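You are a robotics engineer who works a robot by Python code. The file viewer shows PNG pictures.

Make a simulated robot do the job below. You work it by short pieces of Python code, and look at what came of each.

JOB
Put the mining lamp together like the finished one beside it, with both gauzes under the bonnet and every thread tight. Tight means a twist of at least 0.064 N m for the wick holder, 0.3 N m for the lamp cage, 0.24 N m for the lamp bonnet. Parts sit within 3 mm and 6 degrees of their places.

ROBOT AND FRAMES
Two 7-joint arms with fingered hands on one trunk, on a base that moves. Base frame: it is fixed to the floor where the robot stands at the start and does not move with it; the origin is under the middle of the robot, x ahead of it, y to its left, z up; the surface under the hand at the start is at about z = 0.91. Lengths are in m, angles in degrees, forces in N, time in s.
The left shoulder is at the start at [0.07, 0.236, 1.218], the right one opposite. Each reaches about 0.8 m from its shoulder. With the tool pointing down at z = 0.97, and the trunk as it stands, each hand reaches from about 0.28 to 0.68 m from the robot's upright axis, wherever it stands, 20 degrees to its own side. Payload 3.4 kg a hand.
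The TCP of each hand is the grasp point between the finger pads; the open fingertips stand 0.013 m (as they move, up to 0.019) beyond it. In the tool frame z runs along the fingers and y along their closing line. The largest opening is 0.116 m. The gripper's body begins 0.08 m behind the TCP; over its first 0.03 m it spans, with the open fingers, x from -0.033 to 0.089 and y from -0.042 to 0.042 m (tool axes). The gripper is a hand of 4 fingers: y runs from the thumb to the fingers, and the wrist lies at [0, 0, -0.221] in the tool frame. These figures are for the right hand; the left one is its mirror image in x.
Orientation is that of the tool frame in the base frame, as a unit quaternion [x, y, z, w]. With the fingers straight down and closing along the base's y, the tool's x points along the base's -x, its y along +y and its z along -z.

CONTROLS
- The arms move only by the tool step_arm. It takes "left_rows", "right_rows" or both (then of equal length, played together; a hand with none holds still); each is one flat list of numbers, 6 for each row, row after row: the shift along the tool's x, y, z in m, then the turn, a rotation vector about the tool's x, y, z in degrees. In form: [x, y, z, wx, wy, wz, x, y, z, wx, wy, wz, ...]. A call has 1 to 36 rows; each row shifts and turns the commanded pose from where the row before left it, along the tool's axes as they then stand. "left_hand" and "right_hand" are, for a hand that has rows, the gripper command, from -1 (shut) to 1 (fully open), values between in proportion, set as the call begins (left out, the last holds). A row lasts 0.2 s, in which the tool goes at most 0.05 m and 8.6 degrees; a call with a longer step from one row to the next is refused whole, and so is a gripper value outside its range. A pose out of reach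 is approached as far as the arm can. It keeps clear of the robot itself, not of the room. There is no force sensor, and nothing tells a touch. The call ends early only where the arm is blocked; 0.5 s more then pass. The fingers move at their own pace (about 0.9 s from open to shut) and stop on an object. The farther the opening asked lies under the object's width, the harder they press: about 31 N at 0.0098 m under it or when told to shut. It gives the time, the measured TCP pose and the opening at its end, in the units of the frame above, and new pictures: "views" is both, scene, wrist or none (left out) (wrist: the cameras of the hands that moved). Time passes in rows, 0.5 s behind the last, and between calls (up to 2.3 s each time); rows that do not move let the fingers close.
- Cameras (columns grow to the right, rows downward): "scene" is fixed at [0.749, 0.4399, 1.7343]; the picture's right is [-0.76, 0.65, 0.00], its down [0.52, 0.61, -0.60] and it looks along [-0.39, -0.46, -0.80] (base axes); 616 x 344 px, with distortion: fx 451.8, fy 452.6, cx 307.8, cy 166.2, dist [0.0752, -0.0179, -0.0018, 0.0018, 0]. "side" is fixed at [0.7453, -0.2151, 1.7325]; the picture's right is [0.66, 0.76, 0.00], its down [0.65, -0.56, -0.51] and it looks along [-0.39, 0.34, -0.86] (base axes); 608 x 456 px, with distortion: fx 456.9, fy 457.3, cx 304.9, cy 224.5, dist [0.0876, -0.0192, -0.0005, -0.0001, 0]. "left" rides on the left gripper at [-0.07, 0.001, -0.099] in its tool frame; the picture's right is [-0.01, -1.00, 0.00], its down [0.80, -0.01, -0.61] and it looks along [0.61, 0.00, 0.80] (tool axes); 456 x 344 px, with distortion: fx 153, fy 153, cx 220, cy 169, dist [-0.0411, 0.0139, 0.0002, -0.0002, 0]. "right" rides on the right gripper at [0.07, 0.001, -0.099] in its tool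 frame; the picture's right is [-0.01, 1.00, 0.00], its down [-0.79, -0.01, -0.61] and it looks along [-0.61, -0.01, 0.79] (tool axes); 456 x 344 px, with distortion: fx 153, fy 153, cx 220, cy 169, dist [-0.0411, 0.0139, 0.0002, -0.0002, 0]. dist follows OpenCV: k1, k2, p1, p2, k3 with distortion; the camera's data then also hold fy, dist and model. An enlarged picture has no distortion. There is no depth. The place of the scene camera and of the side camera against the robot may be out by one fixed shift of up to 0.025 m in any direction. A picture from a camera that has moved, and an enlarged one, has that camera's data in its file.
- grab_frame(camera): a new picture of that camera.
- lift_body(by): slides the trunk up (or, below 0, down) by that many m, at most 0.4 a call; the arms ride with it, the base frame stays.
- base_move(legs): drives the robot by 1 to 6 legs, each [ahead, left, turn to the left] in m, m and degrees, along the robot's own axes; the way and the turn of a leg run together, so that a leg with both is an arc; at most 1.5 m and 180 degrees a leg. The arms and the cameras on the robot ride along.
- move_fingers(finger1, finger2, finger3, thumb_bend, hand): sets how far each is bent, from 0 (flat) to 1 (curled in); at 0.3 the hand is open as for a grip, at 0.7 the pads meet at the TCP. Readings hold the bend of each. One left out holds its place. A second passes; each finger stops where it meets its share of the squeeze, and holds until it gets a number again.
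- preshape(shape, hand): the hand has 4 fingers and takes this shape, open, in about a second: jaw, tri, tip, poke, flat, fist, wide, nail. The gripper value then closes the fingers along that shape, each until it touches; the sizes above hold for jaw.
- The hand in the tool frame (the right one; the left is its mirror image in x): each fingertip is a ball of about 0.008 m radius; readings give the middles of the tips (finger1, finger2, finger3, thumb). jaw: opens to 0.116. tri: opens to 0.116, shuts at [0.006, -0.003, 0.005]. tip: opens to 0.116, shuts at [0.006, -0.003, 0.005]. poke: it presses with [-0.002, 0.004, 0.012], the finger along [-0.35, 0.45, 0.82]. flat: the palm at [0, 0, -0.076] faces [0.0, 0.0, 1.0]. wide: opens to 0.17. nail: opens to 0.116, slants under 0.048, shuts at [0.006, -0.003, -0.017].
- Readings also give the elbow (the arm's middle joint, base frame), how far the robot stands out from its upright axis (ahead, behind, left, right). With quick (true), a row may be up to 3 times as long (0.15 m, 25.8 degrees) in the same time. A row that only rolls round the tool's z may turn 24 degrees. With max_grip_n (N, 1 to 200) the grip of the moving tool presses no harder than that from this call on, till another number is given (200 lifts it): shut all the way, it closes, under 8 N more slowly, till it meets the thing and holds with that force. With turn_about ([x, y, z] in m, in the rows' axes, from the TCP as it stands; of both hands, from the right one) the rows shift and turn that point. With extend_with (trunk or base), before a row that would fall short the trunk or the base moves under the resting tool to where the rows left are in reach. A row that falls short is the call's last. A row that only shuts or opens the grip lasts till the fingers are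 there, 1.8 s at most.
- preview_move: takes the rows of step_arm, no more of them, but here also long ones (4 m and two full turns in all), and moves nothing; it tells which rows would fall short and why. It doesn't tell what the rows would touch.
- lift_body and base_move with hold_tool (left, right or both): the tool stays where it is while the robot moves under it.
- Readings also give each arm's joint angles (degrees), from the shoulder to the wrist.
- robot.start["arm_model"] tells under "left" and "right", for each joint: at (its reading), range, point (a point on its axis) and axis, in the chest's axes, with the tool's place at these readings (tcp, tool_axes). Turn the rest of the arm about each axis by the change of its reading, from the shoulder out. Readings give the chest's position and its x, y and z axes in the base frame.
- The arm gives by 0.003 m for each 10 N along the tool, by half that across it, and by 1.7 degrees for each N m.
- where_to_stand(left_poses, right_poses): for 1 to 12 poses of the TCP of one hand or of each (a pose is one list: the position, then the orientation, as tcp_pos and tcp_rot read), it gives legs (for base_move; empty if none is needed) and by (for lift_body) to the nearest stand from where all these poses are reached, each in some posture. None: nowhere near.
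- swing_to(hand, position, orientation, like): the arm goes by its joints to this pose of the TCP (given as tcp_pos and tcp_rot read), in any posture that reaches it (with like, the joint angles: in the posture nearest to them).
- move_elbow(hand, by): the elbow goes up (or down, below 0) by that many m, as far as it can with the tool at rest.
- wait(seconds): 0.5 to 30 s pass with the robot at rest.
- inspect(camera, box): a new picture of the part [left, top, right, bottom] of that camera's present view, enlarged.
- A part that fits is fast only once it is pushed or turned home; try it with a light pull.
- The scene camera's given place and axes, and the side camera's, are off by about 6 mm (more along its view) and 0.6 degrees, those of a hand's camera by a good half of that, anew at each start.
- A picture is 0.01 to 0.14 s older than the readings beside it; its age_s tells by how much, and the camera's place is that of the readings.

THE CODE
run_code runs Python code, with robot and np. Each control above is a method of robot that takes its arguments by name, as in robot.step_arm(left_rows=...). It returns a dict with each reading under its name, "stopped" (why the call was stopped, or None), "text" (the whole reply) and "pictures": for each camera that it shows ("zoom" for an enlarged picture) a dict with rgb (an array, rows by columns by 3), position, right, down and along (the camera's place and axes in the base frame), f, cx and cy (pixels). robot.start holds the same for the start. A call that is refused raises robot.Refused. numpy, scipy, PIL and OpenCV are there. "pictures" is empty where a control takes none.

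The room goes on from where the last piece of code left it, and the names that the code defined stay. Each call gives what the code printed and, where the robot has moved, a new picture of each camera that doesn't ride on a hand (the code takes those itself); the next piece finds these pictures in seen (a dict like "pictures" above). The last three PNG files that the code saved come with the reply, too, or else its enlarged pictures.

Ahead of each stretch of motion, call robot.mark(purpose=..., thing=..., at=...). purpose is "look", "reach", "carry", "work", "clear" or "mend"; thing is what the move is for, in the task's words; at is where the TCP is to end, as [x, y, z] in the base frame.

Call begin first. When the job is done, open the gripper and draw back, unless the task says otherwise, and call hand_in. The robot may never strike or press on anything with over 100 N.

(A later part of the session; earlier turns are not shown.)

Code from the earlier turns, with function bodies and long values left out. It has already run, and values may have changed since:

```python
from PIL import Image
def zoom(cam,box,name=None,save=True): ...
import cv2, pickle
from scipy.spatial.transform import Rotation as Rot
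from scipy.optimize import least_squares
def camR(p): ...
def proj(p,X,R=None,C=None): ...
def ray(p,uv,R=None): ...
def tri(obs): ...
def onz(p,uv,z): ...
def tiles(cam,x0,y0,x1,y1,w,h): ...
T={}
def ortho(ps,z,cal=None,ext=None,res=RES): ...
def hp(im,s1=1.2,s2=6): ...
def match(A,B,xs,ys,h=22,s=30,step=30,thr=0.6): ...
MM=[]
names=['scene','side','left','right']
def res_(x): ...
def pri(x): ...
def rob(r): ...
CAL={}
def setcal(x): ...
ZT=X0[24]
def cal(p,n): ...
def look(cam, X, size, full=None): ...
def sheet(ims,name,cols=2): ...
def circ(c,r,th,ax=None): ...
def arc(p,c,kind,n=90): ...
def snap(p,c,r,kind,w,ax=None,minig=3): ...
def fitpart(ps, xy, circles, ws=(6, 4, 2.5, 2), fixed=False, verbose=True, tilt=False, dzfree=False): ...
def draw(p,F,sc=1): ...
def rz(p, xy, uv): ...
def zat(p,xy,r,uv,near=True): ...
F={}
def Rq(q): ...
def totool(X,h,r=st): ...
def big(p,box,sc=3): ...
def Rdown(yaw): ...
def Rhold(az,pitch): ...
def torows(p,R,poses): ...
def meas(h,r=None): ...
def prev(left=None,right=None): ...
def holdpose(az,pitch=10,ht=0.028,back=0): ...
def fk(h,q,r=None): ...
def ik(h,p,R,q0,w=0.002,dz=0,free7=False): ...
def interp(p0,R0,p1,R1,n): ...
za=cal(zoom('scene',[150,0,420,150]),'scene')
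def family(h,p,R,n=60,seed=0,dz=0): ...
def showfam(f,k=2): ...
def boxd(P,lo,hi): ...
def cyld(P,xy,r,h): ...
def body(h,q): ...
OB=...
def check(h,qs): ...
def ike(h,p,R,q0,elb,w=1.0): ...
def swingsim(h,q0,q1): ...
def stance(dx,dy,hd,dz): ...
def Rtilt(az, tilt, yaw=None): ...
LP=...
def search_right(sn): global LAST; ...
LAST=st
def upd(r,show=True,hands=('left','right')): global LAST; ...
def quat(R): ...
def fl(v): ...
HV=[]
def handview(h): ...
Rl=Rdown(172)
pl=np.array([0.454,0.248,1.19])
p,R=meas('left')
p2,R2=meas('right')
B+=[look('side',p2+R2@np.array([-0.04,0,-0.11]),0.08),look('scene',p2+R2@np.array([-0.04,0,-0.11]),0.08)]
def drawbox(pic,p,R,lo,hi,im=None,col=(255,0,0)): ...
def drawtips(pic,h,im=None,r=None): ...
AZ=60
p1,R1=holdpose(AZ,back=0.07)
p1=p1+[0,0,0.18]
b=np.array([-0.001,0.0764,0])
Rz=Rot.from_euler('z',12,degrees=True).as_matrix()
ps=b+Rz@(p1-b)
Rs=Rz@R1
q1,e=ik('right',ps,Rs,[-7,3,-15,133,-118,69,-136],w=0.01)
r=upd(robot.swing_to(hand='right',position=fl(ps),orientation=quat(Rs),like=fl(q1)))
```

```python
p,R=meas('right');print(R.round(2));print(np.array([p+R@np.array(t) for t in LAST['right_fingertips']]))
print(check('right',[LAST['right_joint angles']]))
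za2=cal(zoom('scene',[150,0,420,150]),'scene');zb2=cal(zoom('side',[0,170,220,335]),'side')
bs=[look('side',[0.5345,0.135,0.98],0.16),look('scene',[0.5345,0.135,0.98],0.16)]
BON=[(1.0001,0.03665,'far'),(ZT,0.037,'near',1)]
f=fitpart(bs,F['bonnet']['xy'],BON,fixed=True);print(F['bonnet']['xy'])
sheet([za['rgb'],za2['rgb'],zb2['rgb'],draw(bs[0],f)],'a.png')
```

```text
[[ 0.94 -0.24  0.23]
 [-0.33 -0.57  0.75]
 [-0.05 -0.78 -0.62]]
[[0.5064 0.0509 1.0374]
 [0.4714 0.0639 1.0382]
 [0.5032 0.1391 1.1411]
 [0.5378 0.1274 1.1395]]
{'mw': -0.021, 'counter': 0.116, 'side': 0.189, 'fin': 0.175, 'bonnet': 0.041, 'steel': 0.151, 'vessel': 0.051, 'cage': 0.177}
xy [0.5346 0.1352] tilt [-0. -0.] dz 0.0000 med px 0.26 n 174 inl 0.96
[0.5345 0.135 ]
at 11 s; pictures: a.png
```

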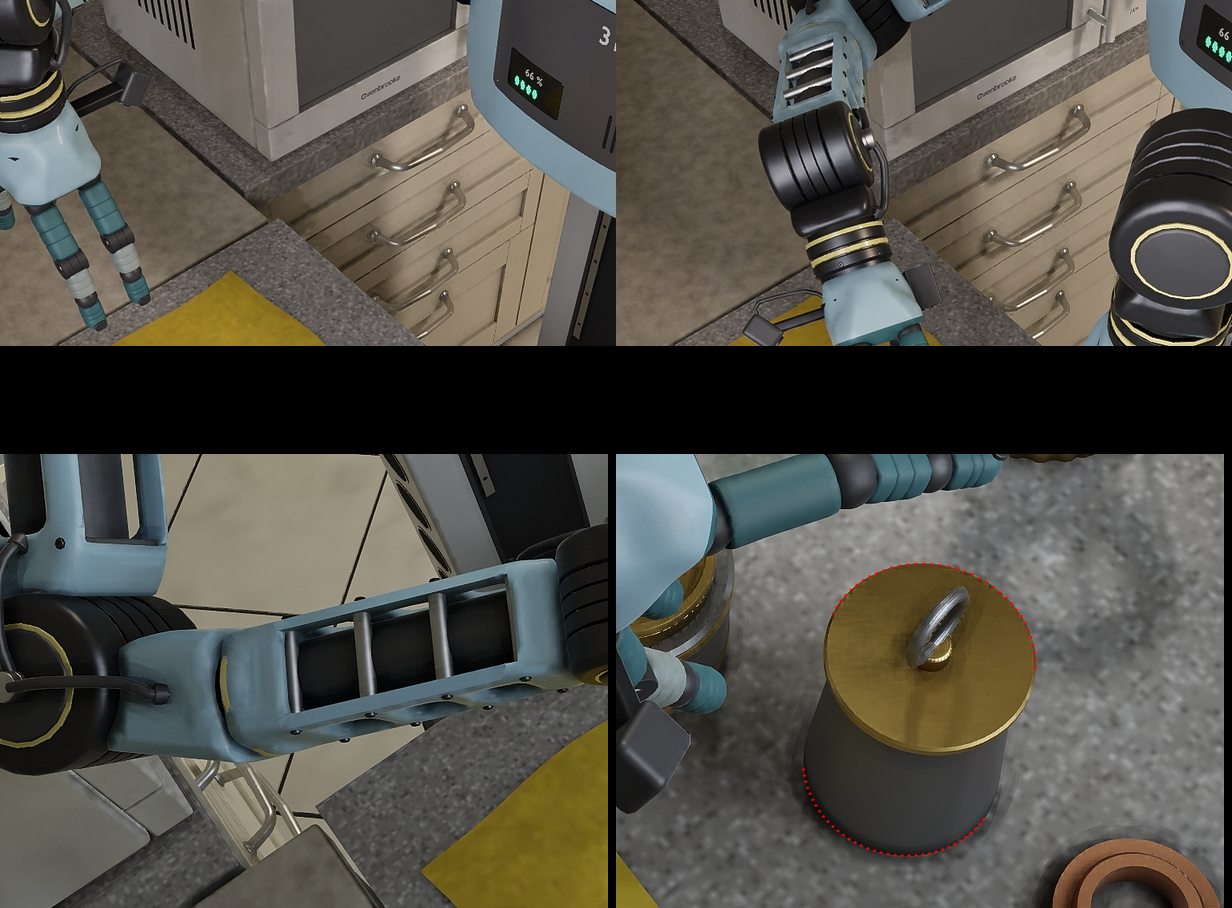

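```python
NOW=LAST
OB['mw']=lambda P:np.minimum(boxd(P,[-0.3,-0.75,0.9],[0.222,-0.318,1.24]),boxd(P,[-0.09,-0.33,0.95],[-0.02,-0.28,1.2]))
print('handle',onz(za2,[(1100-616,40)],0.97),onz(za2,[(1100-616,15)],1.0))
def track(h,q,poses,w=0.01):
    qs=[]
    for p,R in poses:
        q,e=ik(h,p,R,q,w=w);qs.append(q)
        if e>0.2: print('   ik err',round(e,2))
    return qs
qr=np.array(NOW['right_joint angles']);ql=np.array(NOW['left_joint angles'])
for sn in[(0,0.14,-25,0.14),(0,0.125,-22,0.13)]:
    LAST=stance(*sn);print(sn,fk('left',ql)[2][1],fk('right',qr)[2][1])
    for nm,p,R in LP:
        if nm=='steel': R=Rtilt(-40,25)
        q,e=ik('left',np.array(p),R,[90,45,-99,90,-80,80,-30],w=0.01)
        print('  ',nm,q.round(0),round(e,2),'elbow',fk('left',q)[2][3].round(3),{k:v for k,v in check('left',[q]).items() if k in('fin',)})
    for az in(50,60,70):
      for like in([10,10,-40,80,-95,40,-160],[20,20,-55,80,-85,40,-150]):
        q,e=ik('right',*holdpose(az),like,w=0.01)
        print('   hold',az,q.round(0),round(e,2),fk('right',q)[2][3].round(3),check('right',[q])['mw'])
LAST=NOW
```

```text
handle [[-0.0831 -0.2855  0.97  ]] [[-0.0857 -0.2922  1.    ]]
(0, 0.14, -25, 0.14) [0.1622 0.324  1.3585] [-0.0373 -0.104   1.3586]
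   wick [  73.   15. -104.   40.  -87.   65.  -39.] 0.07 elbow [0.414 0.257 1.272] {'fin': 0.119}
   ring [  73.   31. -104.   51.  -87.   63.  -44.] 0.04 elbow [0.426 0.33  1.281] {'fin': 0.043}
   steel [  76.    4. -106.   38.  -97.   45.  -63.] 0.08 elbow [0.399 0.205 1.285] {'fin': 0.184}
   glass [  74.   61. -111.  122. -116.   66.    3.] 0.03 elbow [0.392 0.466 1.307] {'fin': 0.148}
   cu [  70.   93. -120.  144. -133.   62.   -3.] 0.05 elbow [0.284 0.57  1.341] {'fin': 0.183}
   cage [  81.   86. -109.  126. -108.   68.  -22.] 0.03 elbow [0.315 0.552 1.342] {'fin': 0.06}
   bonnet [  83.   46. -106.   92.  -96.   69.  -17.] 0.01 elbow [0.425 0.396 1.324] {'fin': 0.092}
   v0 [  80.   42. -107.  110. -106.   71.    7.] 0.02 elbow [0.428 0.378 1.312] {'fin': 0.14}
   v2 [ 98.  46. -98. 118. -86.  85.   6.] 0.02 elbow [0.426 0.396 1.385] {'fin': 0.198}
   v3 [108.  45. -93. 115. -74.  94.   5.] 0.02 elbow [0.419 0.396 1.424] {'fin': 0.211}
   hold 50 [   6.   12.  -45.   86.  -90.   31. -172.] 2.25 [-0.008 -0.158  1.09 ] 0.065
   hold 50 [   6.   12.  -45.   86.  -90.   31. -172.] 2.25 [-0.008 -0.159  1.091] 0.063
   hold 60 [  10.   10.  -42.   82.  -90.   44. -172.] 3.36 [ 0.014 -0.16   1.094] 0.067
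   hold 60 [  11.   10.  -43.   82.  -90.   44. -172.] 3.37 [ 0.014 -0.161  1.095] 0.066
   hold 70 [  15.    8.  -41.   78.  -90.   56. -172.] 4.7 [ 0.039 -0.16   1.1  ] 0.075
   hold 70 [  15.    8.  -41.   78.  -90.   56. -172.] 4.7 [ 0.039 -0.161  1.101] 0.075
(0, 0.125, -22, 0.13) [0.1527 0.3173 1.3485] [-0.0241 -0.1205  1.3486]
   wick [  74.   13. -104.   39.  -87.   67.  -41.] 0.07 elbow [0.407 0.253 1.266] {'fin': 0.123}
   ring [  74.   28. -104.   49.  -87.   65.  -46.] 0.04 elbow [0.417 0.325 1.274] {'fin': 0.047}
   steel [  77.    3. -106.   39.  -96.   46.  -65.] 0.08 elbow [0.393 0.204 1.279] {'fin': 0.187}
   glass [  76.   60. -110.  122. -115.   67.    0.] 0.03 elbow [0.378 0.468 1.301] {'fin': 0.151}
   cu [  71.   94. -118.  144. -130.   64.   -8.] 0.05 elbow [0.259 0.571 1.333] {'fin': 0.183}
   cage [  82.   85. -108.  125. -106.   70.  -25.] 0.03 elbow [0.301 0.549 1.333] {'fin': 0.06}
   bonnet [  84.   44. -106.   91.  -95.   70.  -19.] 0.01 elbow [0.415 0.395 1.317] {'fin': 0.095}
   v0 [  81.   41. -106.  110. -104.   72.    5.] 0.02 elbow [0.417 0.38  1.307] {'fin': 0.145}
   v2 [ 99.  44. -98. 117. -84.  86.   4.] 0.02 elbow [0.414 0.396 1.38 ] {'fin': 0.201}
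   v3 [109.  43. -92. 114. -73.  94.   2.] 0.01 elbow [0.407 0.395 1.42 ] {'fin': 0.211}
   hold 50 [   4.   13.  -44.   89.  -90.   29. -172.] 1.52 [-0.004 -0.174  1.08 ] 0.049
   hold 50 [   4.   13.  -45.   89.  -90.   28. -172.] 1.52 [-0.003 -0.176  1.08 ] 0.047
   hold 60 [   8.   11.  -41.   85.  -90.   42. -172.] 2.55 [ 0.018 -0.175  1.082] 0.053
   hold 60 [   8.   12.  -42.   85.  -90.   42. -172.] 2.55 [ 0.019 -0.177  1.083] 0.052
   hold 70 [  13.    9.  -39.   81.  -90.   54. -172.] 3.79 [ 0.044 -0.175  1.088] 0.065
   hold 70 [  13.    9.  -40.   81.  -90.   54. -172.] 3.79 [ 0.044 -0.176  1.088] 0.064
at 11 s; pictures: none, as the robot has not moved
```

```python
def ikz(h,p,R,q0,ey):
    def f(q):
        P,Rr,J=fk(h,q)
        return np.r_[(P-p)*100,Rot.from_matrix(Rr@R.T).as_rotvec()*30,(J[3][1]-ey)*50]
    s=least_squares(f,np.array(q0,float));return s.x,np.linalg.norm(s.fun)
for sn in[(0,0.14,-25,0.14),(0,0.14,-25,0.08),(0,0.14,-25,0.04)]:
  LAST=stance(*sn);print(sn)
  for az,pt in((45,10),(60,10),(75,10),(60,14)):
    out=[]
    for ey in(-0.11,-0.15,-0.19,-0.22):
        q,e=ikz('right',*holdpose(az,pt),[10,10,-40,80,-95,40,-175],ey)
        out.append('%s z%.2f x%.2f'%(q[[1,4,5,6]].round(0),fk('right',q)[2][3][2],fk('right',q)[2][3][0]))
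    print('  ',az,pt,' | '.join(out))
LAST=NOW
```

```text
(0, 0.14, -25, 0.14)
   45 10 [   3.  -90.   35. -185.] z1.08 x-0.03 | [  11.  -77.   27. -187.] z1.09 x-0.02 | [  18.  -55.   17. -198.] z1.10 x0.01 | [  22.  -14.   12. -228.] z1.12 x0.03
   60 10 [  -1.  -92.   57. -188.] z1.09 x0.02 | [   7.  -78.   48. -189.] z1.09 x0.02 | [  14.  -60.   39. -194.] z1.11 x0.04 | [  19.  -37.   32. -205.] z1.13 x0.06
   75 10 [  -7.  -96.   75. -195.] z1.11 x0.08 | [   2.  -76.   66. -195.] z1.12 x0.08 | [  10.  -49.   56. -201.] z1.14 x0.10 | [  11.    3.   48. -223.] z1.19 x0.15
   60 14 [  -1.  -99.   56. -182.] z1.09 x0.02 | [   7.  -87.   47. -181.] z1.09 x0.02 | [  15.  -71.   38. -184.] z1.11 x0.04 | [  19.  -52.   30. -192.] z1.13 x0.06
(0, 0.14, -25, 0.08)
   45 10 [   4. -106.   38. -166.] z1.02 x-0.04 | [  12. -100.   29. -163.] z1.03 x-0.03 | [  19.  -93.   20. -160.] z1.04 x-0.01 | [  24.  -85.   12. -161.] z1.05 x0.01
   60 10 [   0. -100.   59. -174.] z1.03 x0.01 | [   8.  -91.   50. -173.] z1.03 x0.01 | [  16.  -79.   41. -174.] z1.04 x0.02 | [  21.  -67.   33. -178.] z1.06 x0.04
   75 10 [  -5.  -99.   77. -181.] z1.04 x0.06 | [   3.  -86.   68. -181.] z1.05 x0.06 | [  11.  -71.   59. -183.] z1.06 x0.07 | [  16.  -55.   51. -188.] z1.08 x0.09
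   60 14 [  -0. -106.   59. -168.] z1.03 x0.01 | [   8.  -98.   51. -166.] z1.03 x0.01 | [  15.  -88.   42. -165.] z1.04 x0.02 | [  21.  -78.   34. -167.] z1.06 x0.04
(0, 0.14, -25, 0.04)
   45 10 [   4. -114.   40. -155.] z0.98 x-0.04 | [  12. -111.   33. -150.] z0.99 x-0.03 | [  19. -109.   24. -143.] z1.00 x-0.02 | [  24. -109.   17. -136.] z1.01 x0.00
   60 10 [   0. -104.   60. -166.] z0.99 x0.00 | [   8.  -97.   52. -164.] z0.99 x0.01 | [  16.  -88.   43. -163.] z1.00 x0.02 | [  21.  -79.   36. -165.] z1.02 x0.03
   75 10 [  -5. -101.   78. -173.] z1.00 x0.06 | [   3.  -90.   70. -172.] z1.01 x0.06 | [  11.  -77.   61. -173.] z1.02 x0.07 | [  17.  -66.   53. -176.] z1.04 x0.08
   60 14 [  -0. -110.   62. -160.] z0.99 x0.01 | [   8. -103.   54. -157.] z0.99 x0.01 | [  15.  -96.   45. -155.] z1.00 x0.02 | [  21.  -89.   38. -155.] z1.02 x0.03
at 11 s; pictures: none, as the robot has not moved
```

```python
def ikh(h,p,R,q0,ez):
    def f(q):
        P,Rr,J=fk(h,q)
        return np.r_[(P-p)*100,Rot.from_matrix(Rr@R.T).as_rotvec()*30,(J[3][2]-ez)*50]
    s=least_squares(f,np.array(q0,float));return s.x,np.linalg.norm(s.fun)
def rep(tag,h,q): 
    c=check(h,[q]);print(tag,np.round(q,0),'elb',fk(h,q)[2][3].round(3),{k:c[k] for k in('mw','counter','bonnet','vessel','steel')})
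pr,Rr=meas('right',NOW);q=qr.copy()
for dy in np.linspace(0.07,0.14,4):
    LAST=stance(0,dy,0,0.08);q,e=ik('right',pr,Rr,q,w=0.01);rep('shift',"right",q)
for ez in(1.13,1.11,1.09,1.08):
    q,e=ikh('right',pr,Rr,q,ez);rep('elbow %.2f'%e,'right',q)
qe=q.copy()
for hd in(-8,-16,-25):
    LAST=stance(0,0.14,hd,0.08);q,e=ik('right',pr,Rr,q,w=0.01);rep('turn','right',q)
AZ=52;PT=11
p1,R1=holdpose(AZ,PT,back=0.085);p1=p1+[0,0,0.05]
print(np.degrees(Rot.from_matrix(Rr.T@R1).as_rotvec()))
path=interp(pr,Rr,p1,R1,8)+interp(p1,R1,*holdpose(AZ,PT),2)
for qq in track('right',q,path): rep('rows','right',qq)
print(fk('left',ql)[0],check('left',[ql]))
LAST=NOW
```

```text
shift [  50.   35.  -54.  105. -103.   57.  -17.] elb [ 0.265 -0.303  1.158] {'mw': -0.02, 'counter': 0.115, 'bonnet': 0.04, 'vessel': 0.051, 'steel': 0.149}
shift [  49.   39.  -52.  106. -100.   57.  -20.] elb [ 0.255 -0.295  1.161] {'mw': -0.018, 'counter': 0.115, 'bonnet': 0.04, 'vessel': 0.051, 'steel': 0.149}
shift [ 47.  42. -50. 107. -96.  58. -23.] elb [ 0.244 -0.286  1.164] {'mw': -0.019, 'counter': 0.115, 'bonnet': 0.04, 'vessel': 0.051, 'steel': 0.149}
shift [ 46.  46. -48. 107. -93.  58. -26.] elb [ 0.233 -0.276  1.168] {'mw': -0.015, 'counter': 0.115, 'bonnet': 0.04, 'vessel': 0.051, 'steel': 0.149}
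elbow 0.00 [  36.   38.  -35.  107. -100.   67.  -28.] elb [ 0.225 -0.25   1.13 ] {'mw': 0.01, 'counter': 0.115, 'bonnet': 0.04, 'vessel': 0.051, 'steel': 0.149}
elbow 0.00 [  32.   32.  -29.  107. -105.   73.  -29.] elb [ 0.22 -0.23  1.11] {'mw': 0.03, 'counter': 0.115, 'bonnet': 0.04, 'vessel': 0.051, 'steel': 0.149}
elbow 0.00 [  28.   25.  -22.  107. -110.   80.  -31.] elb [ 0.215 -0.203  1.09 ] {'mw': 0.057, 'counter': 0.115, 'bonnet': 0.04, 'vessel': 0.051, 'steel': 0.149}
elbow 0.00 [  27.   21.  -19.  107. -113.   84.  -33.] elb [ 0.212 -0.186  1.08 ] {'mw': 0.074, 'counter': 0.115, 'bonnet': 0.04, 'vessel': 0.051, 'steel': 0.149}
turn [  34.   13.  -26.   98. -115.   84.  -36.] elb [ 0.202 -0.175  1.09 ] {'mw': 0.085, 'counter': 0.115, 'bonnet': 0.04, 'vessel': 0.051, 'steel': 0.149}
turn [  40.    4.  -32.   87. -115.   83.  -40.] elb [ 0.19  -0.163  1.105] {'mw': 0.097, 'counter': 0.115, 'bonnet': 0.04, 'vessel': 0.051, 'steel': 0.149}
turn [  46.   -7.  -37.   74. -115.   82.  -46.] elb [ 0.175 -0.147  1.129] {'mw': 0.113, 'counter': 0.115, 'bonnet': 0.04, 'vessel': 0.051, 'steel': 0.149}
[  7.0094  35.6936 -81.9033]
rows [  40.   -2.  -39.   85. -117.   78.  -53.] elb [ 0.148 -0.163  1.104] {'mw': 0.097, 'counter': 0.103, 'bonnet': 0.052, 'vessel': 0.039, 'steel': 0.147}
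rows [  34.    4.  -40.   94. -119.   73.  -61.] elb [ 0.118 -0.177  1.084] {'mw': 0.083, 'counter': 0.091, 'bonnet': 0.06, 'vessel': 0.031, 'steel': 0.145}
rows [  28.    9.  -41.  102. -120.   68.  -71.] elb [ 0.086 -0.19   1.069] {'mw': 0.07, 'counter': 0.082, 'bonnet': 0.064, 'vessel': 0.029, 'steel': 0.145}
rows [  23.   15.  -41.  107. -119.   61.  -82.] elb [ 0.053 -0.202  1.058] {'mw': 0.049, 'counter': 0.075, 'bonnet': 0.079, 'vessel': 0.032, 'steel': 0.147}
rows [  17.   20.  -41.  111. -117.   53.  -96.] elb [ 0.02  -0.213  1.053] {'mw': 0.02, 'counter': 0.071, 'bonnet': 0.097, 'vessel': 0.037, 'steel': 0.153}
rows [  12.   25.  -40.  114. -112.   46. -112.] elb [-0.012 -0.223  1.052] {'mw': -0.0, 'counter': 0.068, 'bonnet': 0.109, 'vessel': 0.044, 'steel': 0.161}
rows [   6.   28.  -38.  114. -102.   41. -133.] elb [-0.04  -0.226  1.052] {'mw': -0.004, 'counter': 0.067, 'bonnet': 0.122, 'vessel': 0.048, 'steel': 0.173}
rows [  -0.   28.  -34.  113.  -91.   40. -158.] elb [-0.065 -0.218  1.05 ] {'mw': 0.004, 'counter': 0.059, 'bonnet': 0.137, 'vessel': 0.058, 'steel': 0.188}
rows [   3.   21.  -39.  104.  -94.   38. -161.] elb [-0.037 -0.191  1.038] {'mw': 0.031, 'counter': 0.033, 'bonnet': 0.094, 'vessel': 0.027, 'steel': 0.176}
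rows [   6.   13.  -42.   93.  -94.   37. -166.] elb [-0.008 -0.163  1.032] {'mw': 0.06, 'counter': 0.008, 'bonnet': 0.052, 'vessel': 0.013, 'steel': 0.173}
[0.4813 0.1087 1.1911] {'mw': 0.422, 'counter': 0.265, 'side': 0.462, 'fin': 0.153, 'bonnet': 0.12, 'steel': 0.257, 'vessel': 0.197, 'cage': 0.193}
at 11 s; pictures: none, as the robot has not moved
```

```python
robot.mark(purpose='mend',thing='mining lamp vessel',at=[0.504,0.132,1.092])
r=upd(robot.base_move(legs=[[0,0.04,0]]))
print(r['robot x, y, heading'],r['stands out'])
if r['stopped'] is None:
    r=upd(robot.move_elbow(hand='right',by=-0.08))
    print(r['text'])
```

```text
t 13.3 stopped: None
left [0.4534 0.2862 1.1904] yaw 172.0 z-axis [ 0.002 -0.002 -1.   ] w 0.116 q [114.9, 46.4, -99.8, 104.1, -71.6, 93.8, 138.9] elb [0.2615, 0.527, 1.3846]
right [0.5043 0.1293 1.0913] yaw 161.0 z-axis [ 0.227  0.753 -0.618] w 0.1159 q [49.7, 35.4, -53.9, 105.2, -102.5, 57.0, -17.2] elb [0.2616, -0.264, 1.162]
[-0.0036, 0.1136, 0.2] [0.57, 0.263, 0.481, 0.451]
t 14.4 stopped: None
left [0.4524 0.2877 1.1887] yaw 172.0 z-axis [ 0.002 -0.002 -1.   ] w 0.116 q [114.9, 46.3, -99.7, 104.0, -71.5, 93.8, 138.9] elb [0.2615, 0.527, 1.3846]
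right [0.5043 0.1313 1.0919] yaw 161.1 z-axis [ 0.225  0.754 -0.617] w 0.1159 q [30.3, 14.0, -26.3, 105.1, -120.9, 80.5, -27.2] elb [0.2275, -0.1751, 1.0798]
time: 14.4
left_tcp_pos: [0.4524, 0.2877, 1.1887]
left_tcp_rot: [0.998, -0.07, 0.001, 0.001]
left_gripper_width: 0.116
left_shape: tri
left_bend: [0.3, 0.3, 0.3, 0.3]
left_fingertips: [[-0.0198, 0.0665, 0.0049], [0.0188, 0.0661, 0.0055], [0.0192, -0.0653, 0.0049], [-0.0186, -0.0661, 0.0038]]
left_joint angles: [114.9, 46.3, -99.7, 104.0, -71.5, 93.8, 138.9]
left_elbow: [0.2615, 0.527, 1.3846]
right_tcp_pos: [0.5043, 0.1313, 1.0919]
right_tcp_rot: [0.885, -0.159, 0.049, -0.435]
right_gripper_width: 0.1159
right_shape: jaw
right_bend: [0.3, 0.3, 0.3, 0.3]
right_fingertips: [[0.0185, 0.0657, 0.004], [-0.0188, 0.066, 0.0052], [-0.0185, -0.0653, 0.0051], [0.0181, -0.0657, 0.0052]]
right_joint angles: [30.3, 14.0, -26.3, 105.1, -120.9, 80.5, -27.2]
right_elbow: [0.2275, -0.1751, 1.0798]
trunk travel left (down, up): [-0.805, 0.135]
robot x, y, heading: [-0.0036, 0.1136, 0.2]
stands out: [0.57, 0.263, 0.484, 0.354]
chest position: [0.0032, 0.1126, 1.2987]
chest axes: [[1.0, 0.0012, -0.0027], [-0.0012, 1.0, -0.0008], [0.0027, 0.0008, 1.0]]
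at 14 s; pictures: scene, side
```

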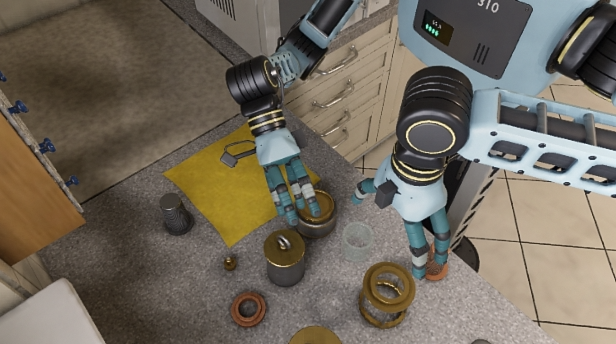

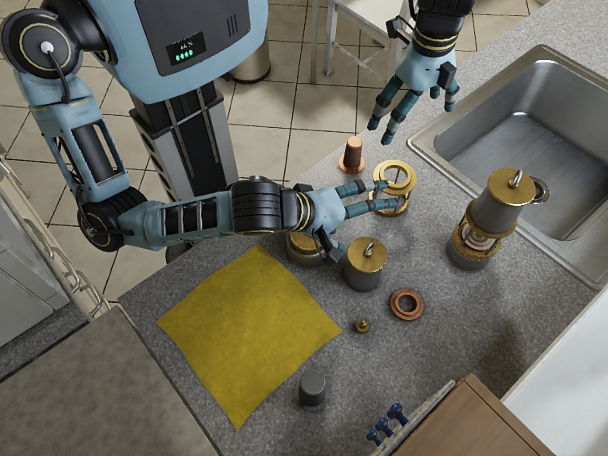

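```python
robot.mark(purpose='reach',thing='mining lamp vessel',at=[0.504,0.131,1.092])
r=upd(robot.base_move(legs=[[-0.006,0.033,-25]],hold_tool='both'))
print(r['text'])
```

```text
t 18.6 stopped: None
left [0.4538 0.2896 1.19  ] yaw 172.0 z-axis [ 0.002 -0.002 -1.   ] w 0.116 q [120.4, 83.7, -98.2, 126.8, -74.0, 105.4, 151.8] elb [0.3219, 0.5498, 1.3242]
right [0.5058 0.1333 1.0918] yaw 160.9 z-axis [ 0.229  0.752 -0.618] w 0.1159 q [45.9, -9.5, -40.2, 74.6, -116.9, 79.2, -43.0] elb [0.1779, -0.1288, 1.1301]
time: 18.6
left_tcp_pos: [0.4538, 0.2896, 1.19]
left_tcp_rot: [0.998, -0.07, 0.001, 0.001]
left_gripper_width: 0.116
left_shape: tri
left_bend: [0.3, 0.3, 0.3, 0.3]
left_fingertips: [[-0.0198, 0.0665, 0.0049], [0.0188, 0.0661, 0.0055], [0.0192, -0.0653, 0.0049], [-0.0186, -0.0661, 0.0038]]
left_joint angles: [120.4, 83.7, -98.2, 126.8, -74.0, 105.4, 151.8]
left_elbow: [0.3219, 0.5498, 1.3242]
right_tcp_pos: [0.5058, 0.1333, 1.0918]
right_tcp_rot: [0.885, -0.16, 0.051, -0.434]
right_gripper_width: 0.1159
right_shape: jaw
right_bend: [0.3, 0.3, 0.3, 0.3]
right_fingertips: [[0.0185, 0.0657, 0.004], [-0.0188, 0.066, 0.0052], [-0.0185, -0.0653, 0.0051], [0.0181, -0.0657, 0.0052]]
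right_joint angles: [45.9, -9.5, -40.2, 74.6, -116.9, 79.2, -43.0]
right_elbow: [0.1779, -0.1288, 1.1301]
trunk travel left (down, up): [-0.804, 0.136]
robot x, y, heading: [-0.0013, 0.1457, -24.8]
stands out: [0.571, 0.263, 0.573, 0.294]
chest position: [0.0064, 0.1457, 1.2973]
chest axes: [[0.9079, -0.4191, -0.0028], [0.4191, 0.9079, -0.0018], [0.0033, 0.0005, 1.0]]
at 19 s; pictures: scene, side
```

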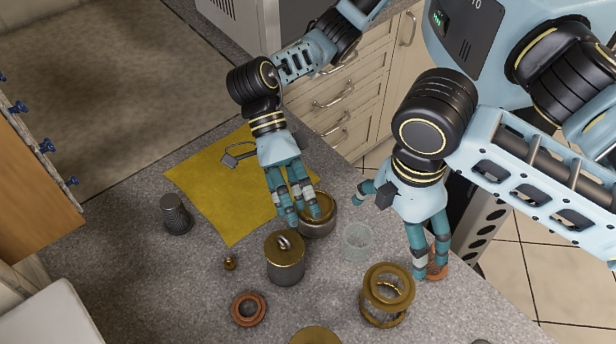

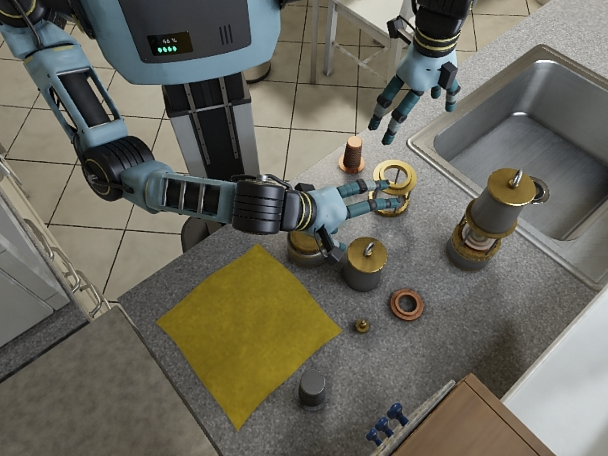

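```python
from scipy.ndimage import uniform_filter1d
CMD={h:meas(h) for h in('left','right')}
def plan(start,wps,sm=1.5,n=None,w=8.2):
    # wps: (p,R,speed per row); gives poses, one a row, corners rounded, eased ends
    P=[start[0]];Q=[Rot.from_matrix(start[1]).as_quat()];K=30
    p0,R0=start
    for p1,R1,v in wps:
        p1=np.array(p1,float);rv=Rot.from_matrix(R0.T@R1).as_rotvec()
        c=max(np.linalg.norm(p1-p0)/v,np.degrees(np.linalg.norm(rv))/w)
        m=max(int(np.ceil(c*K)),1)
        for s in np.linspace(0,1,m+1)[1:]:
            P.append(p0+(p1-p0)*s);q=Rot.from_matrix(R0@Rot.from_rotvec(rv*s).as_matrix()).as_quat()
            Q.append(q if q@Q[-1]>0 else -q)
        p0,R0=p1,R1
    A=np.c_[np.array(P),np.array(Q)];k=int(sm*K)//2
    if k:
        A=np.r_[np.repeat(A[:1],k,0),A,np.repeat(A[-1:],k,0)];A=uniform_filter1d(A,2*k+1,axis=0,mode='nearest')
    n=n or int(np.ceil((len(A)-1)/K))
    idx=np.linspace(0,len(A)-1,n+1)[1:]
    B=np.array([np.interp(idx,np.arange(len(A)),A[:,j]) for j in range(7)]).T
    out=[(b[:3],Rot.from_quat(b[3:]).as_matrix()) for b in B];out[-1]=(p0,R0)
    return out
def run(left=None,right=None,show=True,**kw):
    n=max(len(left or []),len(right or []));r=None
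    L={h:list(ps)+[ps[-1]]*(n-len(ps)) for h,ps in(('left',left),('right',right)) if ps}
    for i in range(0,n,36):
        a={h+'_rows':torows(*CMD[h],ps[i:i+36]) for h,ps in L.items()}
        r=robot.step_arm(**a,**kw)
        for h,ps in L.items(): CMD[h]=ps[i:i+36][-1]
        upd(r,show,tuple(L))
        if r['stopped']:
            print(r['text'])
            for h in L: CMD[h]=meas(h)
            break
    if show:
        for h in L:
            p,R=meas(h);print(' ',h,'meas-cmd mm',((p-CMD[h][0])*1e3).round(1),'deg',np.degrees(Rot.from_matrix(CMD[h][1].T@R).as_rotvec()).round(2))
    return r
def sim(h,poses,every=2,keys=None):
    qs=track(h,np.array(LAST[h+'_joint angles']),poses)
    for i,q in enumerate(qs):
        if i%every==0 or i==len(qs)-1:
            c=check(h,[q]);print(i,q.round(0),'elb',fk(h,q)[2][3].round(3),{k:v for k,v in c.items() if v<0.07})
    return qs
AZ=54;PT=11
ph,Rh=holdpose(AZ,PT);pp=holdpose(AZ,PT,back=0.025)[0]+[0,0,0.085]
pathR=plan(CMD['right'],[(pp,Rh,0.04)])
sim('right',pathR+plan((pp,Rh),[(ph,Rh,0.02)]))
print(prev(right=pathR+[(ph,Rh)])['text'])
```

```text
0 [  45.   -9.  -41.   76. -117.   78.  -45.] elb [ 0.178 -0.13   1.124] {'bonnet': 0.003, 'vessel': 0.047}
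2 [  39.   -2.  -43.   88. -120.   73.  -54.] elb [ 0.149 -0.15   1.098] {'bonnet': 0.015, 'vessel': 0.035}
4 [  32.    5.  -45.   98. -122.   66.  -66.] elb [ 0.115 -0.17   1.077] {'bonnet': 0.027, 'vessel': 0.029}
6 [  27.   12.  -46.  106. -121.   57.  -81.] elb [ 0.079 -0.189  1.063] {'bonnet': 0.039, 'vessel': 0.029}
8 [  21.   18.  -46.  110. -117.   48. -100.] elb [ 0.044 -0.207  1.057] {'mw': 0.039, 'bonnet': 0.051, 'vessel': 0.033}
10 [  17.   24.  -46.  112. -107.   39. -124.] elb [ 0.013 -0.222  1.056] {'mw': 0.009, 'bonnet': 0.065, 'vessel': 0.039}
12 [  13.   26.  -45.  111.  -98.   36. -144.] elb [-0.004 -0.224  1.055] {'mw': -0.0, 'vessel': 0.043}
14 [  12.   24.  -46.  107.  -95.   35. -150.] elb [-0.003 -0.214  1.05 ] {'mw': 0.01, 'bonnet': 0.067, 'vessel': 0.024}
16 [  11.   20.  -46.   99.  -90.   35. -161.] elb [-0.    -0.195  1.042] {'mw': 0.029, 'counter': 0.032, 'bonnet': 0.056, 'vessel': 0.014}
18 [  10.   17.  -46.   93.  -87.   35. -167.] elb [ 0.003 -0.181  1.038] {'mw': 0.043, 'counter': 0.008, 'bonnet': 0.049, 'vessel': 0.013}
every row is in reach
right fingertips at the last pose, as now bent (base frame): [[0.474, 0.056, 0.977], [0.47, 0.05, 0.94], [0.363, 0.128, 0.94], [0.367, 0.134, 0.977]]
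at 19 s; pictures: scene, side
```

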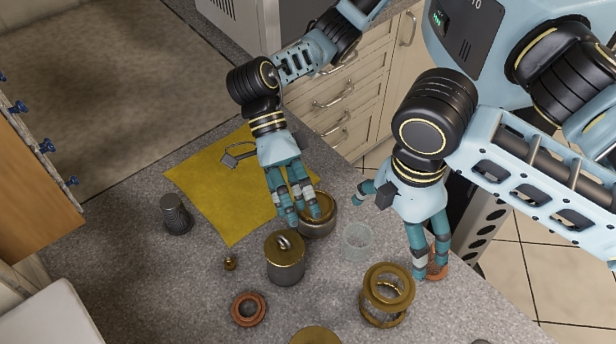

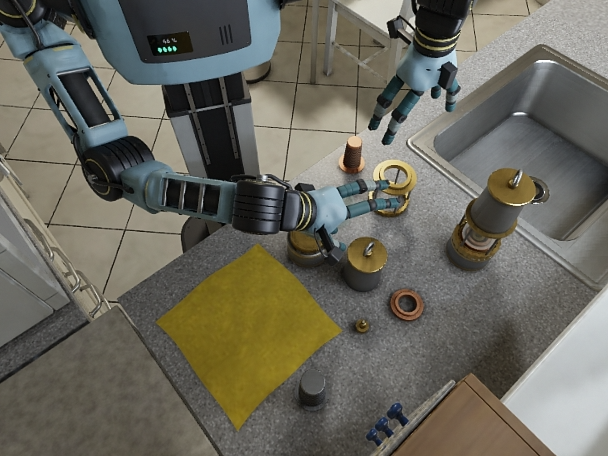

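```python
robot.mark(purpose='reach',thing='mining lamp vessel',at=fl(pp))
r=run(right=pathR[:8])
print(r['stands out'],r['chest position'])
```

```text
t 21.6 stopped: None
right [0.4394 0.0912 1.063 ] yaw 178.5 z-axis [ 0.536  0.74  -0.407] w 0.1159 q [23.7, 15.9, -46.2, 109.5, -120.8, 52.4, -88.9] elb [0.0566, -0.201, 1.0586]
  right meas-cmd mm [-1.9 -1.1  1.7] deg [-0.33 -0.02 -0.05]
[0.498, 0.263, 0.572, 0.357] [0.0035, 0.1451, 1.297]
at 22 s; pictures: scene, side
```

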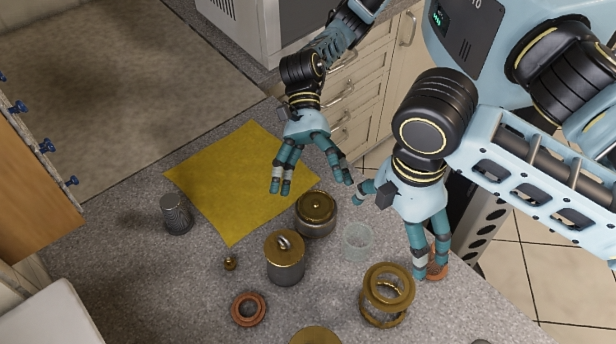

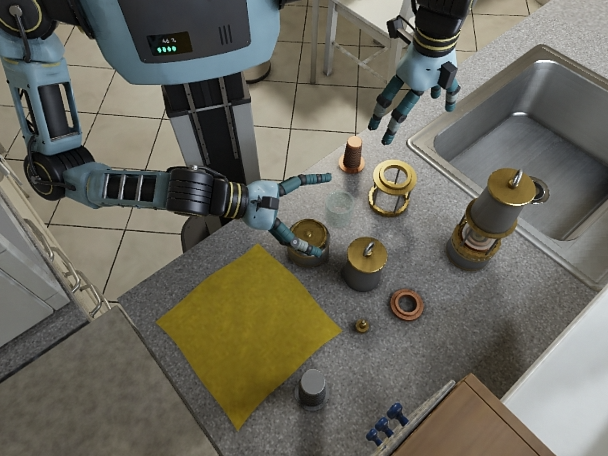

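```python
r=upd(robot.move_elbow(hand='right',by=-0.018),hands=('right',))
print(r['text'].splitlines()[-2:])
pathR=plan(CMD['right'],[(pp,Rh,0.04)])
sim('right',pathR+plan((pp,Rh),[(ph,Rh,0.02)]))
WX=F['wick']['xy']
pw=np.r_[WX,ZT+0.085];Rw=Rdown(160)
pathL=plan(CMD['left'],[([0.56,0.11,1.17],Rdown(163),0.045),([0.605,0.06,1.10],Rw,0.04),(pw,Rw,0.03)])
sim('left',pathL)
```

```text
t 22.7 stopped: None
right [0.4393 0.0917 1.0626] yaw 178.6 z-axis [ 0.532  0.743 -0.406] w 0.1159 q [17.1, 8.7, -38.8, 109.2, -124.4, 59.9, -94.8] elb [0.0477, -0.1629, 1.0434]
['chest position: [0.0036, 0.1449, 1.2972]', 'chest axes: [[0.908, -0.419, -0.0021], [0.419, 0.908, -0.0011], [0.0023, 0.0002, 1.0]]']
0 [  17.    9.  -39.  108. -123.   58.  -98.] elb [ 0.046 -0.163  1.043] {'bonnet': 0.047, 'vessel': 0.031}
2 [  12.   14.  -39.  111. -116.   50. -118.] elb [ 0.016 -0.178  1.039] {'mw': 0.05, 'bonnet': 0.058, 'vessel': 0.036}
4 [   8.   18.  -38.  111. -105.   45. -142.] elb [-0.011 -0.187  1.038] {'mw': 0.035, 'vessel': 0.042}
6 [   7.   19.  -38.  109. -102.   44. -148.] elb [-0.014 -0.186  1.037] {'mw': 0.036, 'vessel': 0.038}
8 [   6.   16.  -39.  102.  -99.   42. -156.] elb [-0.012 -0.172  1.033] {'mw': 0.05, 'counter': 0.051, 'bonnet': 0.062, 'vessel': 0.015}
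10 [   6.   12.  -39.   94.  -95.   41. -166.] elb [-0.007 -0.157  1.03 ] {'mw': 0.066, 'counter': 0.015, 'bonnet': 0.051, 'vessel': 0.013}
11 [   6.   12.  -39.   93.  -94.   41. -167.] elb [-0.006 -0.154  1.03 ] {'mw': 0.069, 'counter': 0.008, 'bonnet': 0.049, 'vessel': 0.013}
0 [119.  81. -99. 124. -74. 104. 151.] elb [0.333 0.544 1.329] {}
2 [ 115.   64. -100.  111.  -75.   98.  150.] elb [0.381 0.487 1.354] {'fin': 0.067}
4 [ 111.   47. -100.   94.  -76.   94.  145.] elb [0.415 0.415 1.365] {}
6 [ 105.   35. -101.   77.  -78.   90.  138.] elb [0.431 0.353 1.353] {'bonnet': 0.069}
8 [  98.   27. -103.   64.  -80.   85.  131.] elb [0.435 0.312 1.327] {'bonnet': 0.035}
10 [  93.   25. -105.   62.  -81.   79.  130.] elb [0.436 0.305 1.302] {'bonnet': 0.032, 'steel': 0.05}
12 [  89.   24. -105.   59.  -82.   76.  129.] elb [0.435 0.298 1.286] {'counter': 0.069, 'bonnet': 0.032, 'steel': 0.042}
at 23 s; pictures: scene, side
```

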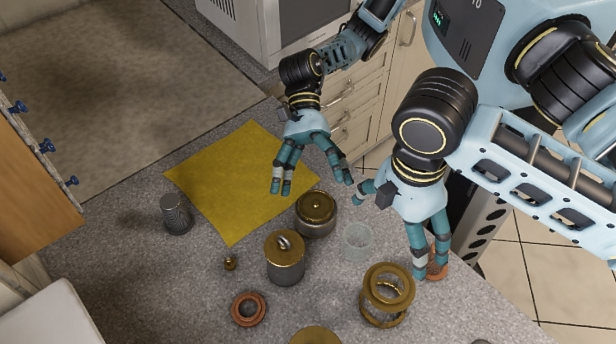

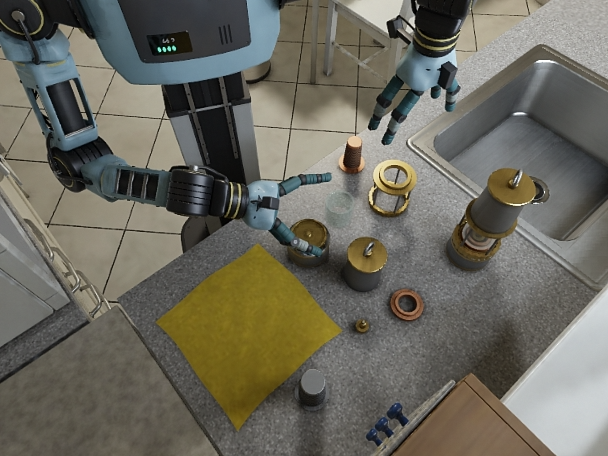

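```python
robot.mark(purpose='reach',thing='wick holder',at=fl(pw))
r=run(left=pathL,right=pathR,left_hand=-0.3)
print(r['left_fingertips'],r['left_bend'],r['left_gripper_width'])
fL=handview('left');fR=handview('right')
p,R=meas('left')
B=[look('side',p+R@np.array([0,0,-0.01]),0.15),look('scene',p+R@np.array([0,0,-0.01]),0.15)]
sheet([drawtips(B[0],'left'),drawtips(B[1],'left'),drawtips(cal(fL,'left'),'left'),drawtips(cal(fR,'right'),'right')],'a.png')
```

```text
t 26.7 stopped: None
left [0.6129 0.0594 0.9942] yaw 160.0 z-axis [-0.004  0.001 -1.   ] w 0.0411 q [89.3, 24.8, -105.1, 60.6, -82.8, 76.2, 129.8] elb [0.4371, 0.2997, 1.2879]
right [0.3995 0.0677 1.0436] yaw -126.3 z-axis [ 0.572  0.797 -0.195] w 0.1159 q [7.2, 20.9, -38.3, 112.7, -102.9, 43.1, -144.7] elb [-0.0157, -0.1956, 1.0395]
  left meas-cmd mm [ 1.7  0.3 -1.1] deg [-0.04 -0.23  0.04]
  right meas-cmd mm [-4.1 -0.7  0.1] deg [ 0.3  -0.25  0.06]
[[-0.0197, 0.0292, 0.0042], [0.0192, 0.0274, 0.0054], [0.019, -0.0282, 0.0053], [-0.0192, -0.0278, 0.0036]] [0.56, 0.56, 0.56, 0.56] 0.0411
at 27 s; pictures: scene, side, a.png
```

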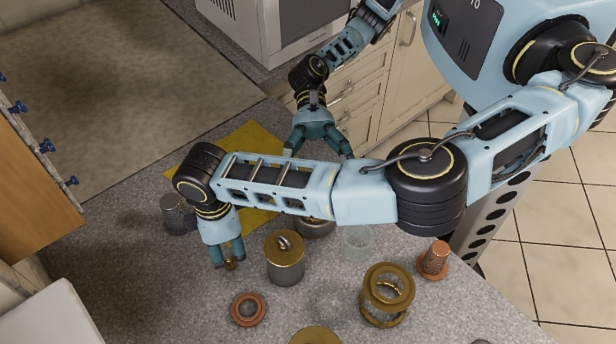

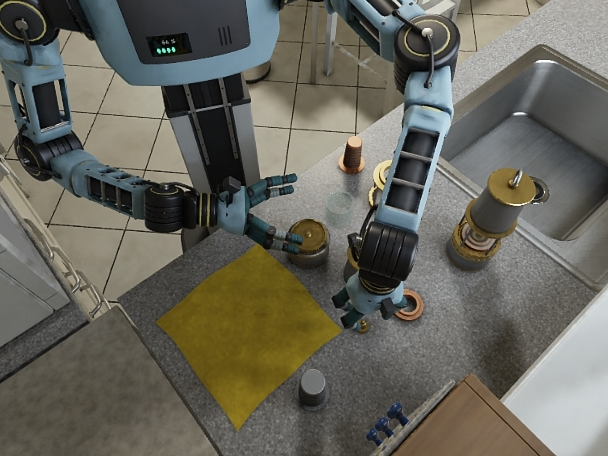

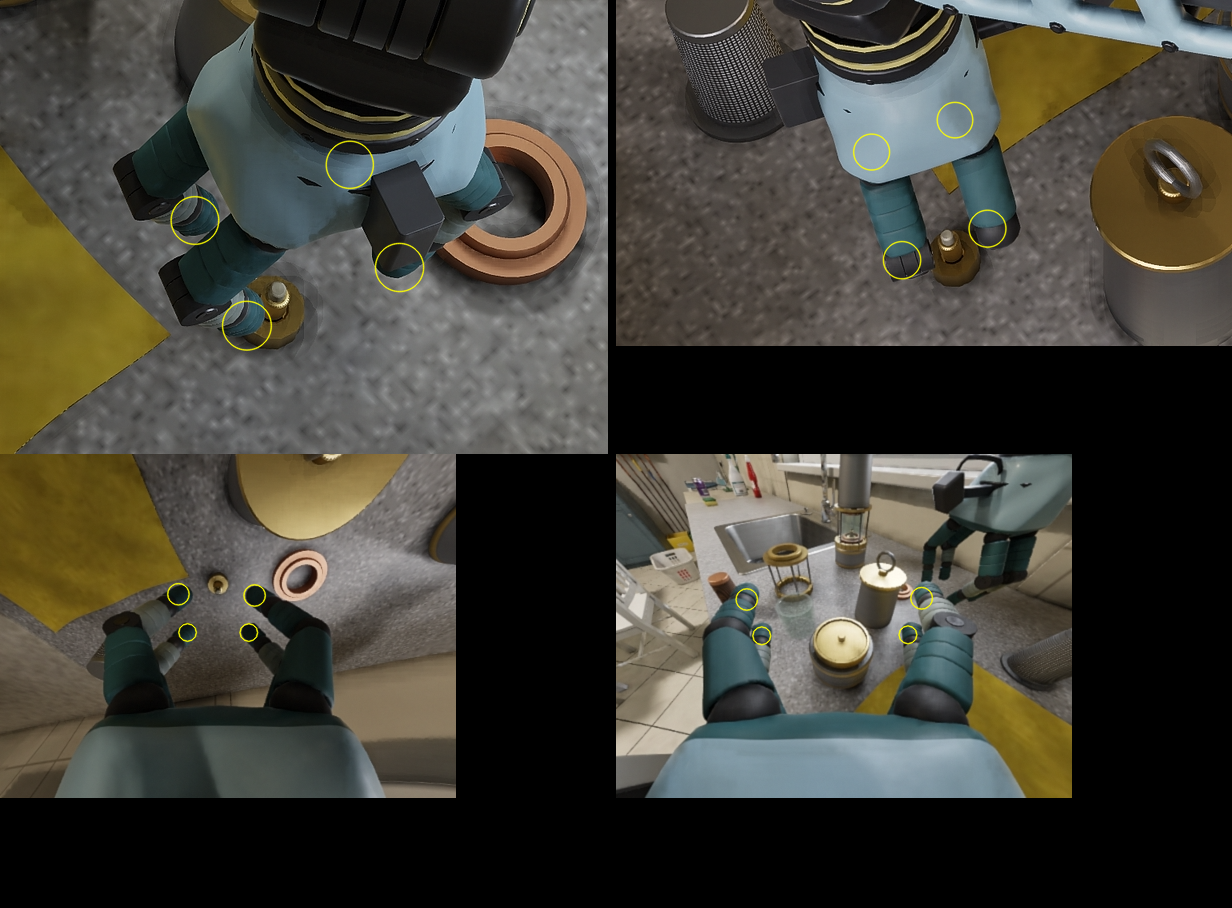

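```python
VIEWS=[(n,T[n]) for n in names]+list(HV);NH=len(HV)
PAIRS=[]  # (view a, view b, rays a, rays b) rays in camera axes
for a,b,da,db in MM:
    PAIRS.append((a,b,da@camR(VIEWS[a][1][0]).T,db@camR(VIEWS[b][1][0]).T))
REF={k:ortho(VIEWS[k][1],ZT,lambda p,k=k:cal(p,names[k])) for k in(0,1)}
REFPOSE={k:cal(VIEWS[k][1][0],names[k]) for k in(0,1)};REFZ=ZT
def matchview(i,s=14,step=24):
    n,ts=VIEWS[i]
    o=ortho(ts,REFZ,lambda p:cal(p,n));c=cal(ts[0],n);out=[]
    for k in(0,1):
        m=match(o[0],REF[k][0],o[1],o[2],h=18,s=s,step=step,thr=0.6)
        if len(m)>5:
            da=(np.c_[m[:,:2],np.full(len(m),REFZ)]-c['position'])@camR(c).T
            db=(np.c_[m[:,2:4],np.full(len(m),REFZ)]-REFPOSE[k]['position'])@camR(REFPOSE[k]).T
            out.append((i,k,da,db))
        print(i,n,k,len(m),(np.median(m[:,2:4]-m[:,:2],axis=0)*1e3).round(1) if len(m) else None)
    return out
for i in range(4,len(VIEWS)): PAIRS+=matchview(i)
def viewpose(i,x):
    n,ts=VIEWS[i];k=names.index(n);p=ts[0];R=camR(p)
    C=p['position']+R.T@x[6*k:6*k+3];M=R.T@Rot.from_rotvec(x[6*k+3:6*k+6]).as_matrix()
    if k>=2:
        d=x[28+6*(i-2):34+6*(i-2)];C=C+d[:3];M=Rot.from_rotvec(d[3:]).as_matrix()@M
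    return C,M
def bundle(x0=None):
    nv=len(VIEWS)
    def f(x):
        VP=[viewpose(i,x) for i in range(nv)];z=x[24];r=[]
        for a,b,da,db in PAIRS:
            P=[]
            for k,d in((a,da),(b,db)):
                C,M=VP[k];d=d@M.T;P.append((C+d*((z-C[2])/d[:,2])[:,None])[:,:2])
            r.append(((P[0]-P[1])/0.00025).ravel())
        r=np.concatenate(r);f.r=r
        sh=x[25:28];d=x[28:].reshape(-1,6)
        return np.r_[rob(r),(VP[0][0]-VIEWS[0][1][0]['position']-sh)/0.005,x[3:6]/0.007,(VP[1][0]-VIEWS[1][1][0]['position']-sh)/0.005,x[9:12]/0.007,x[12:15]/0.002,x[15:18]/0.004,x[18:21]/0.002,x[21:24]/0.004,(z-0.91)/0.01,sh/0.012,(d[:,:3]/0.001).ravel(),(d[:,3:]/0.002).ravel()]
    x=np.zeros(28+6*(nv-2));x[24]=ZT
    for k,n in enumerate(names): x[6*k:6*k+3]=CAL[n][0];x[6*k+3:6*k+6]=Rot.from_matrix(CAL[n][1]).as_rotvec()
    s=least_squares(f,x,x_scale=0.001);f(s.x)
    sd=np.sqrt(np.diag(np.linalg.inv(s.jac.T@s.jac)))
    print('z %.4f +- %.4f'%(s.x[24],sd[24]),'med res mm %.3f'%(np.median(abs(f.r))*0.25))
    for k,n in enumerate(names): print(n,(s.x[6*k:6*k+3]*1e3).round(1),np.degrees(s.x[6*k+3:6*k+6]).round(2),'sd',(sd[6*k:6*k+3]*1e3).round(1),'was',(CAL[n][0]*1e3).round(1))
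    for i in range(2,nv):
        d=s.x[28+6*(i-2):34+6*(i-2)];print('  view',i,VIEWS[i][0],(d[:3]*1e3).round(1),np.degrees(d[3:]).round(2))
    return s.x
XB=bundle()
```

```text
4 left 0 253 [ 1.1 -0.9]
4 left 1 207 [ 1.2 -1.2]
5 right 0 302 [-0.5 -0.1]
5 right 1 300 [-0.4 -0.5]
6 left 0 261 [-2.4  0.9]
6 left 1 297 [-2.6  0.9]
7 left 0 72 [-4.   0.5]
7 left 1 147 [-3.8  1.9]
8 right 0 116 [-7.3 -1.3]
8 right 1 112 [-7.8 -2.5]
z 0.9097 +- 0.0010 med res mm 0.056
scene [3.9 3.1 2.1] [ 0.25  0.09 -0.03] sd [0.7 0.8 1.6] was [4.9 2.6 5.1]
side [ 11.3  -7.5 -15.8] [ 0.14  0.1  -0.37] sd [0.9 0.7 1.9] was [  9.9  -9.5 -12.2]
left [ 1.4 -1.1 -3.5] [-0.38  0.1   0.07] sd [0.6 0.7 0.9] was [ 1.3  0.  -2.1]
right [-0.8  0.1  2.2] [ 0.05  0.14 -0.18] sd [0.7 0.7 1.1] was [ 1.2 -2.1  0.6]
  view 2 left [-0.1  0.3  0.3] [-0.02 -0.   -0.01]
  view 3 right [0.  0.5 0.5] [ 0.01  0.05 -0.03]
  view 4 left [ 0.9 -1.3  0. ] [ 0.02 -0.01 -0.05]
  view 5 right [-0.1  0.3 -0.6] [0.04 0.04 0.03]
  view 6 left [ 0.9 -0.3 -0.6] [ 0.04 -0.03  0.06]
  view 7 left [-1.  -0.2  0.8] [-0.04 -0.07  0.  ]
  view 8 right [-0.7  0.8 -0.4] [-0.09  0.02  0.06]
at 27 s; pictures: none, as the robot has not moved
```

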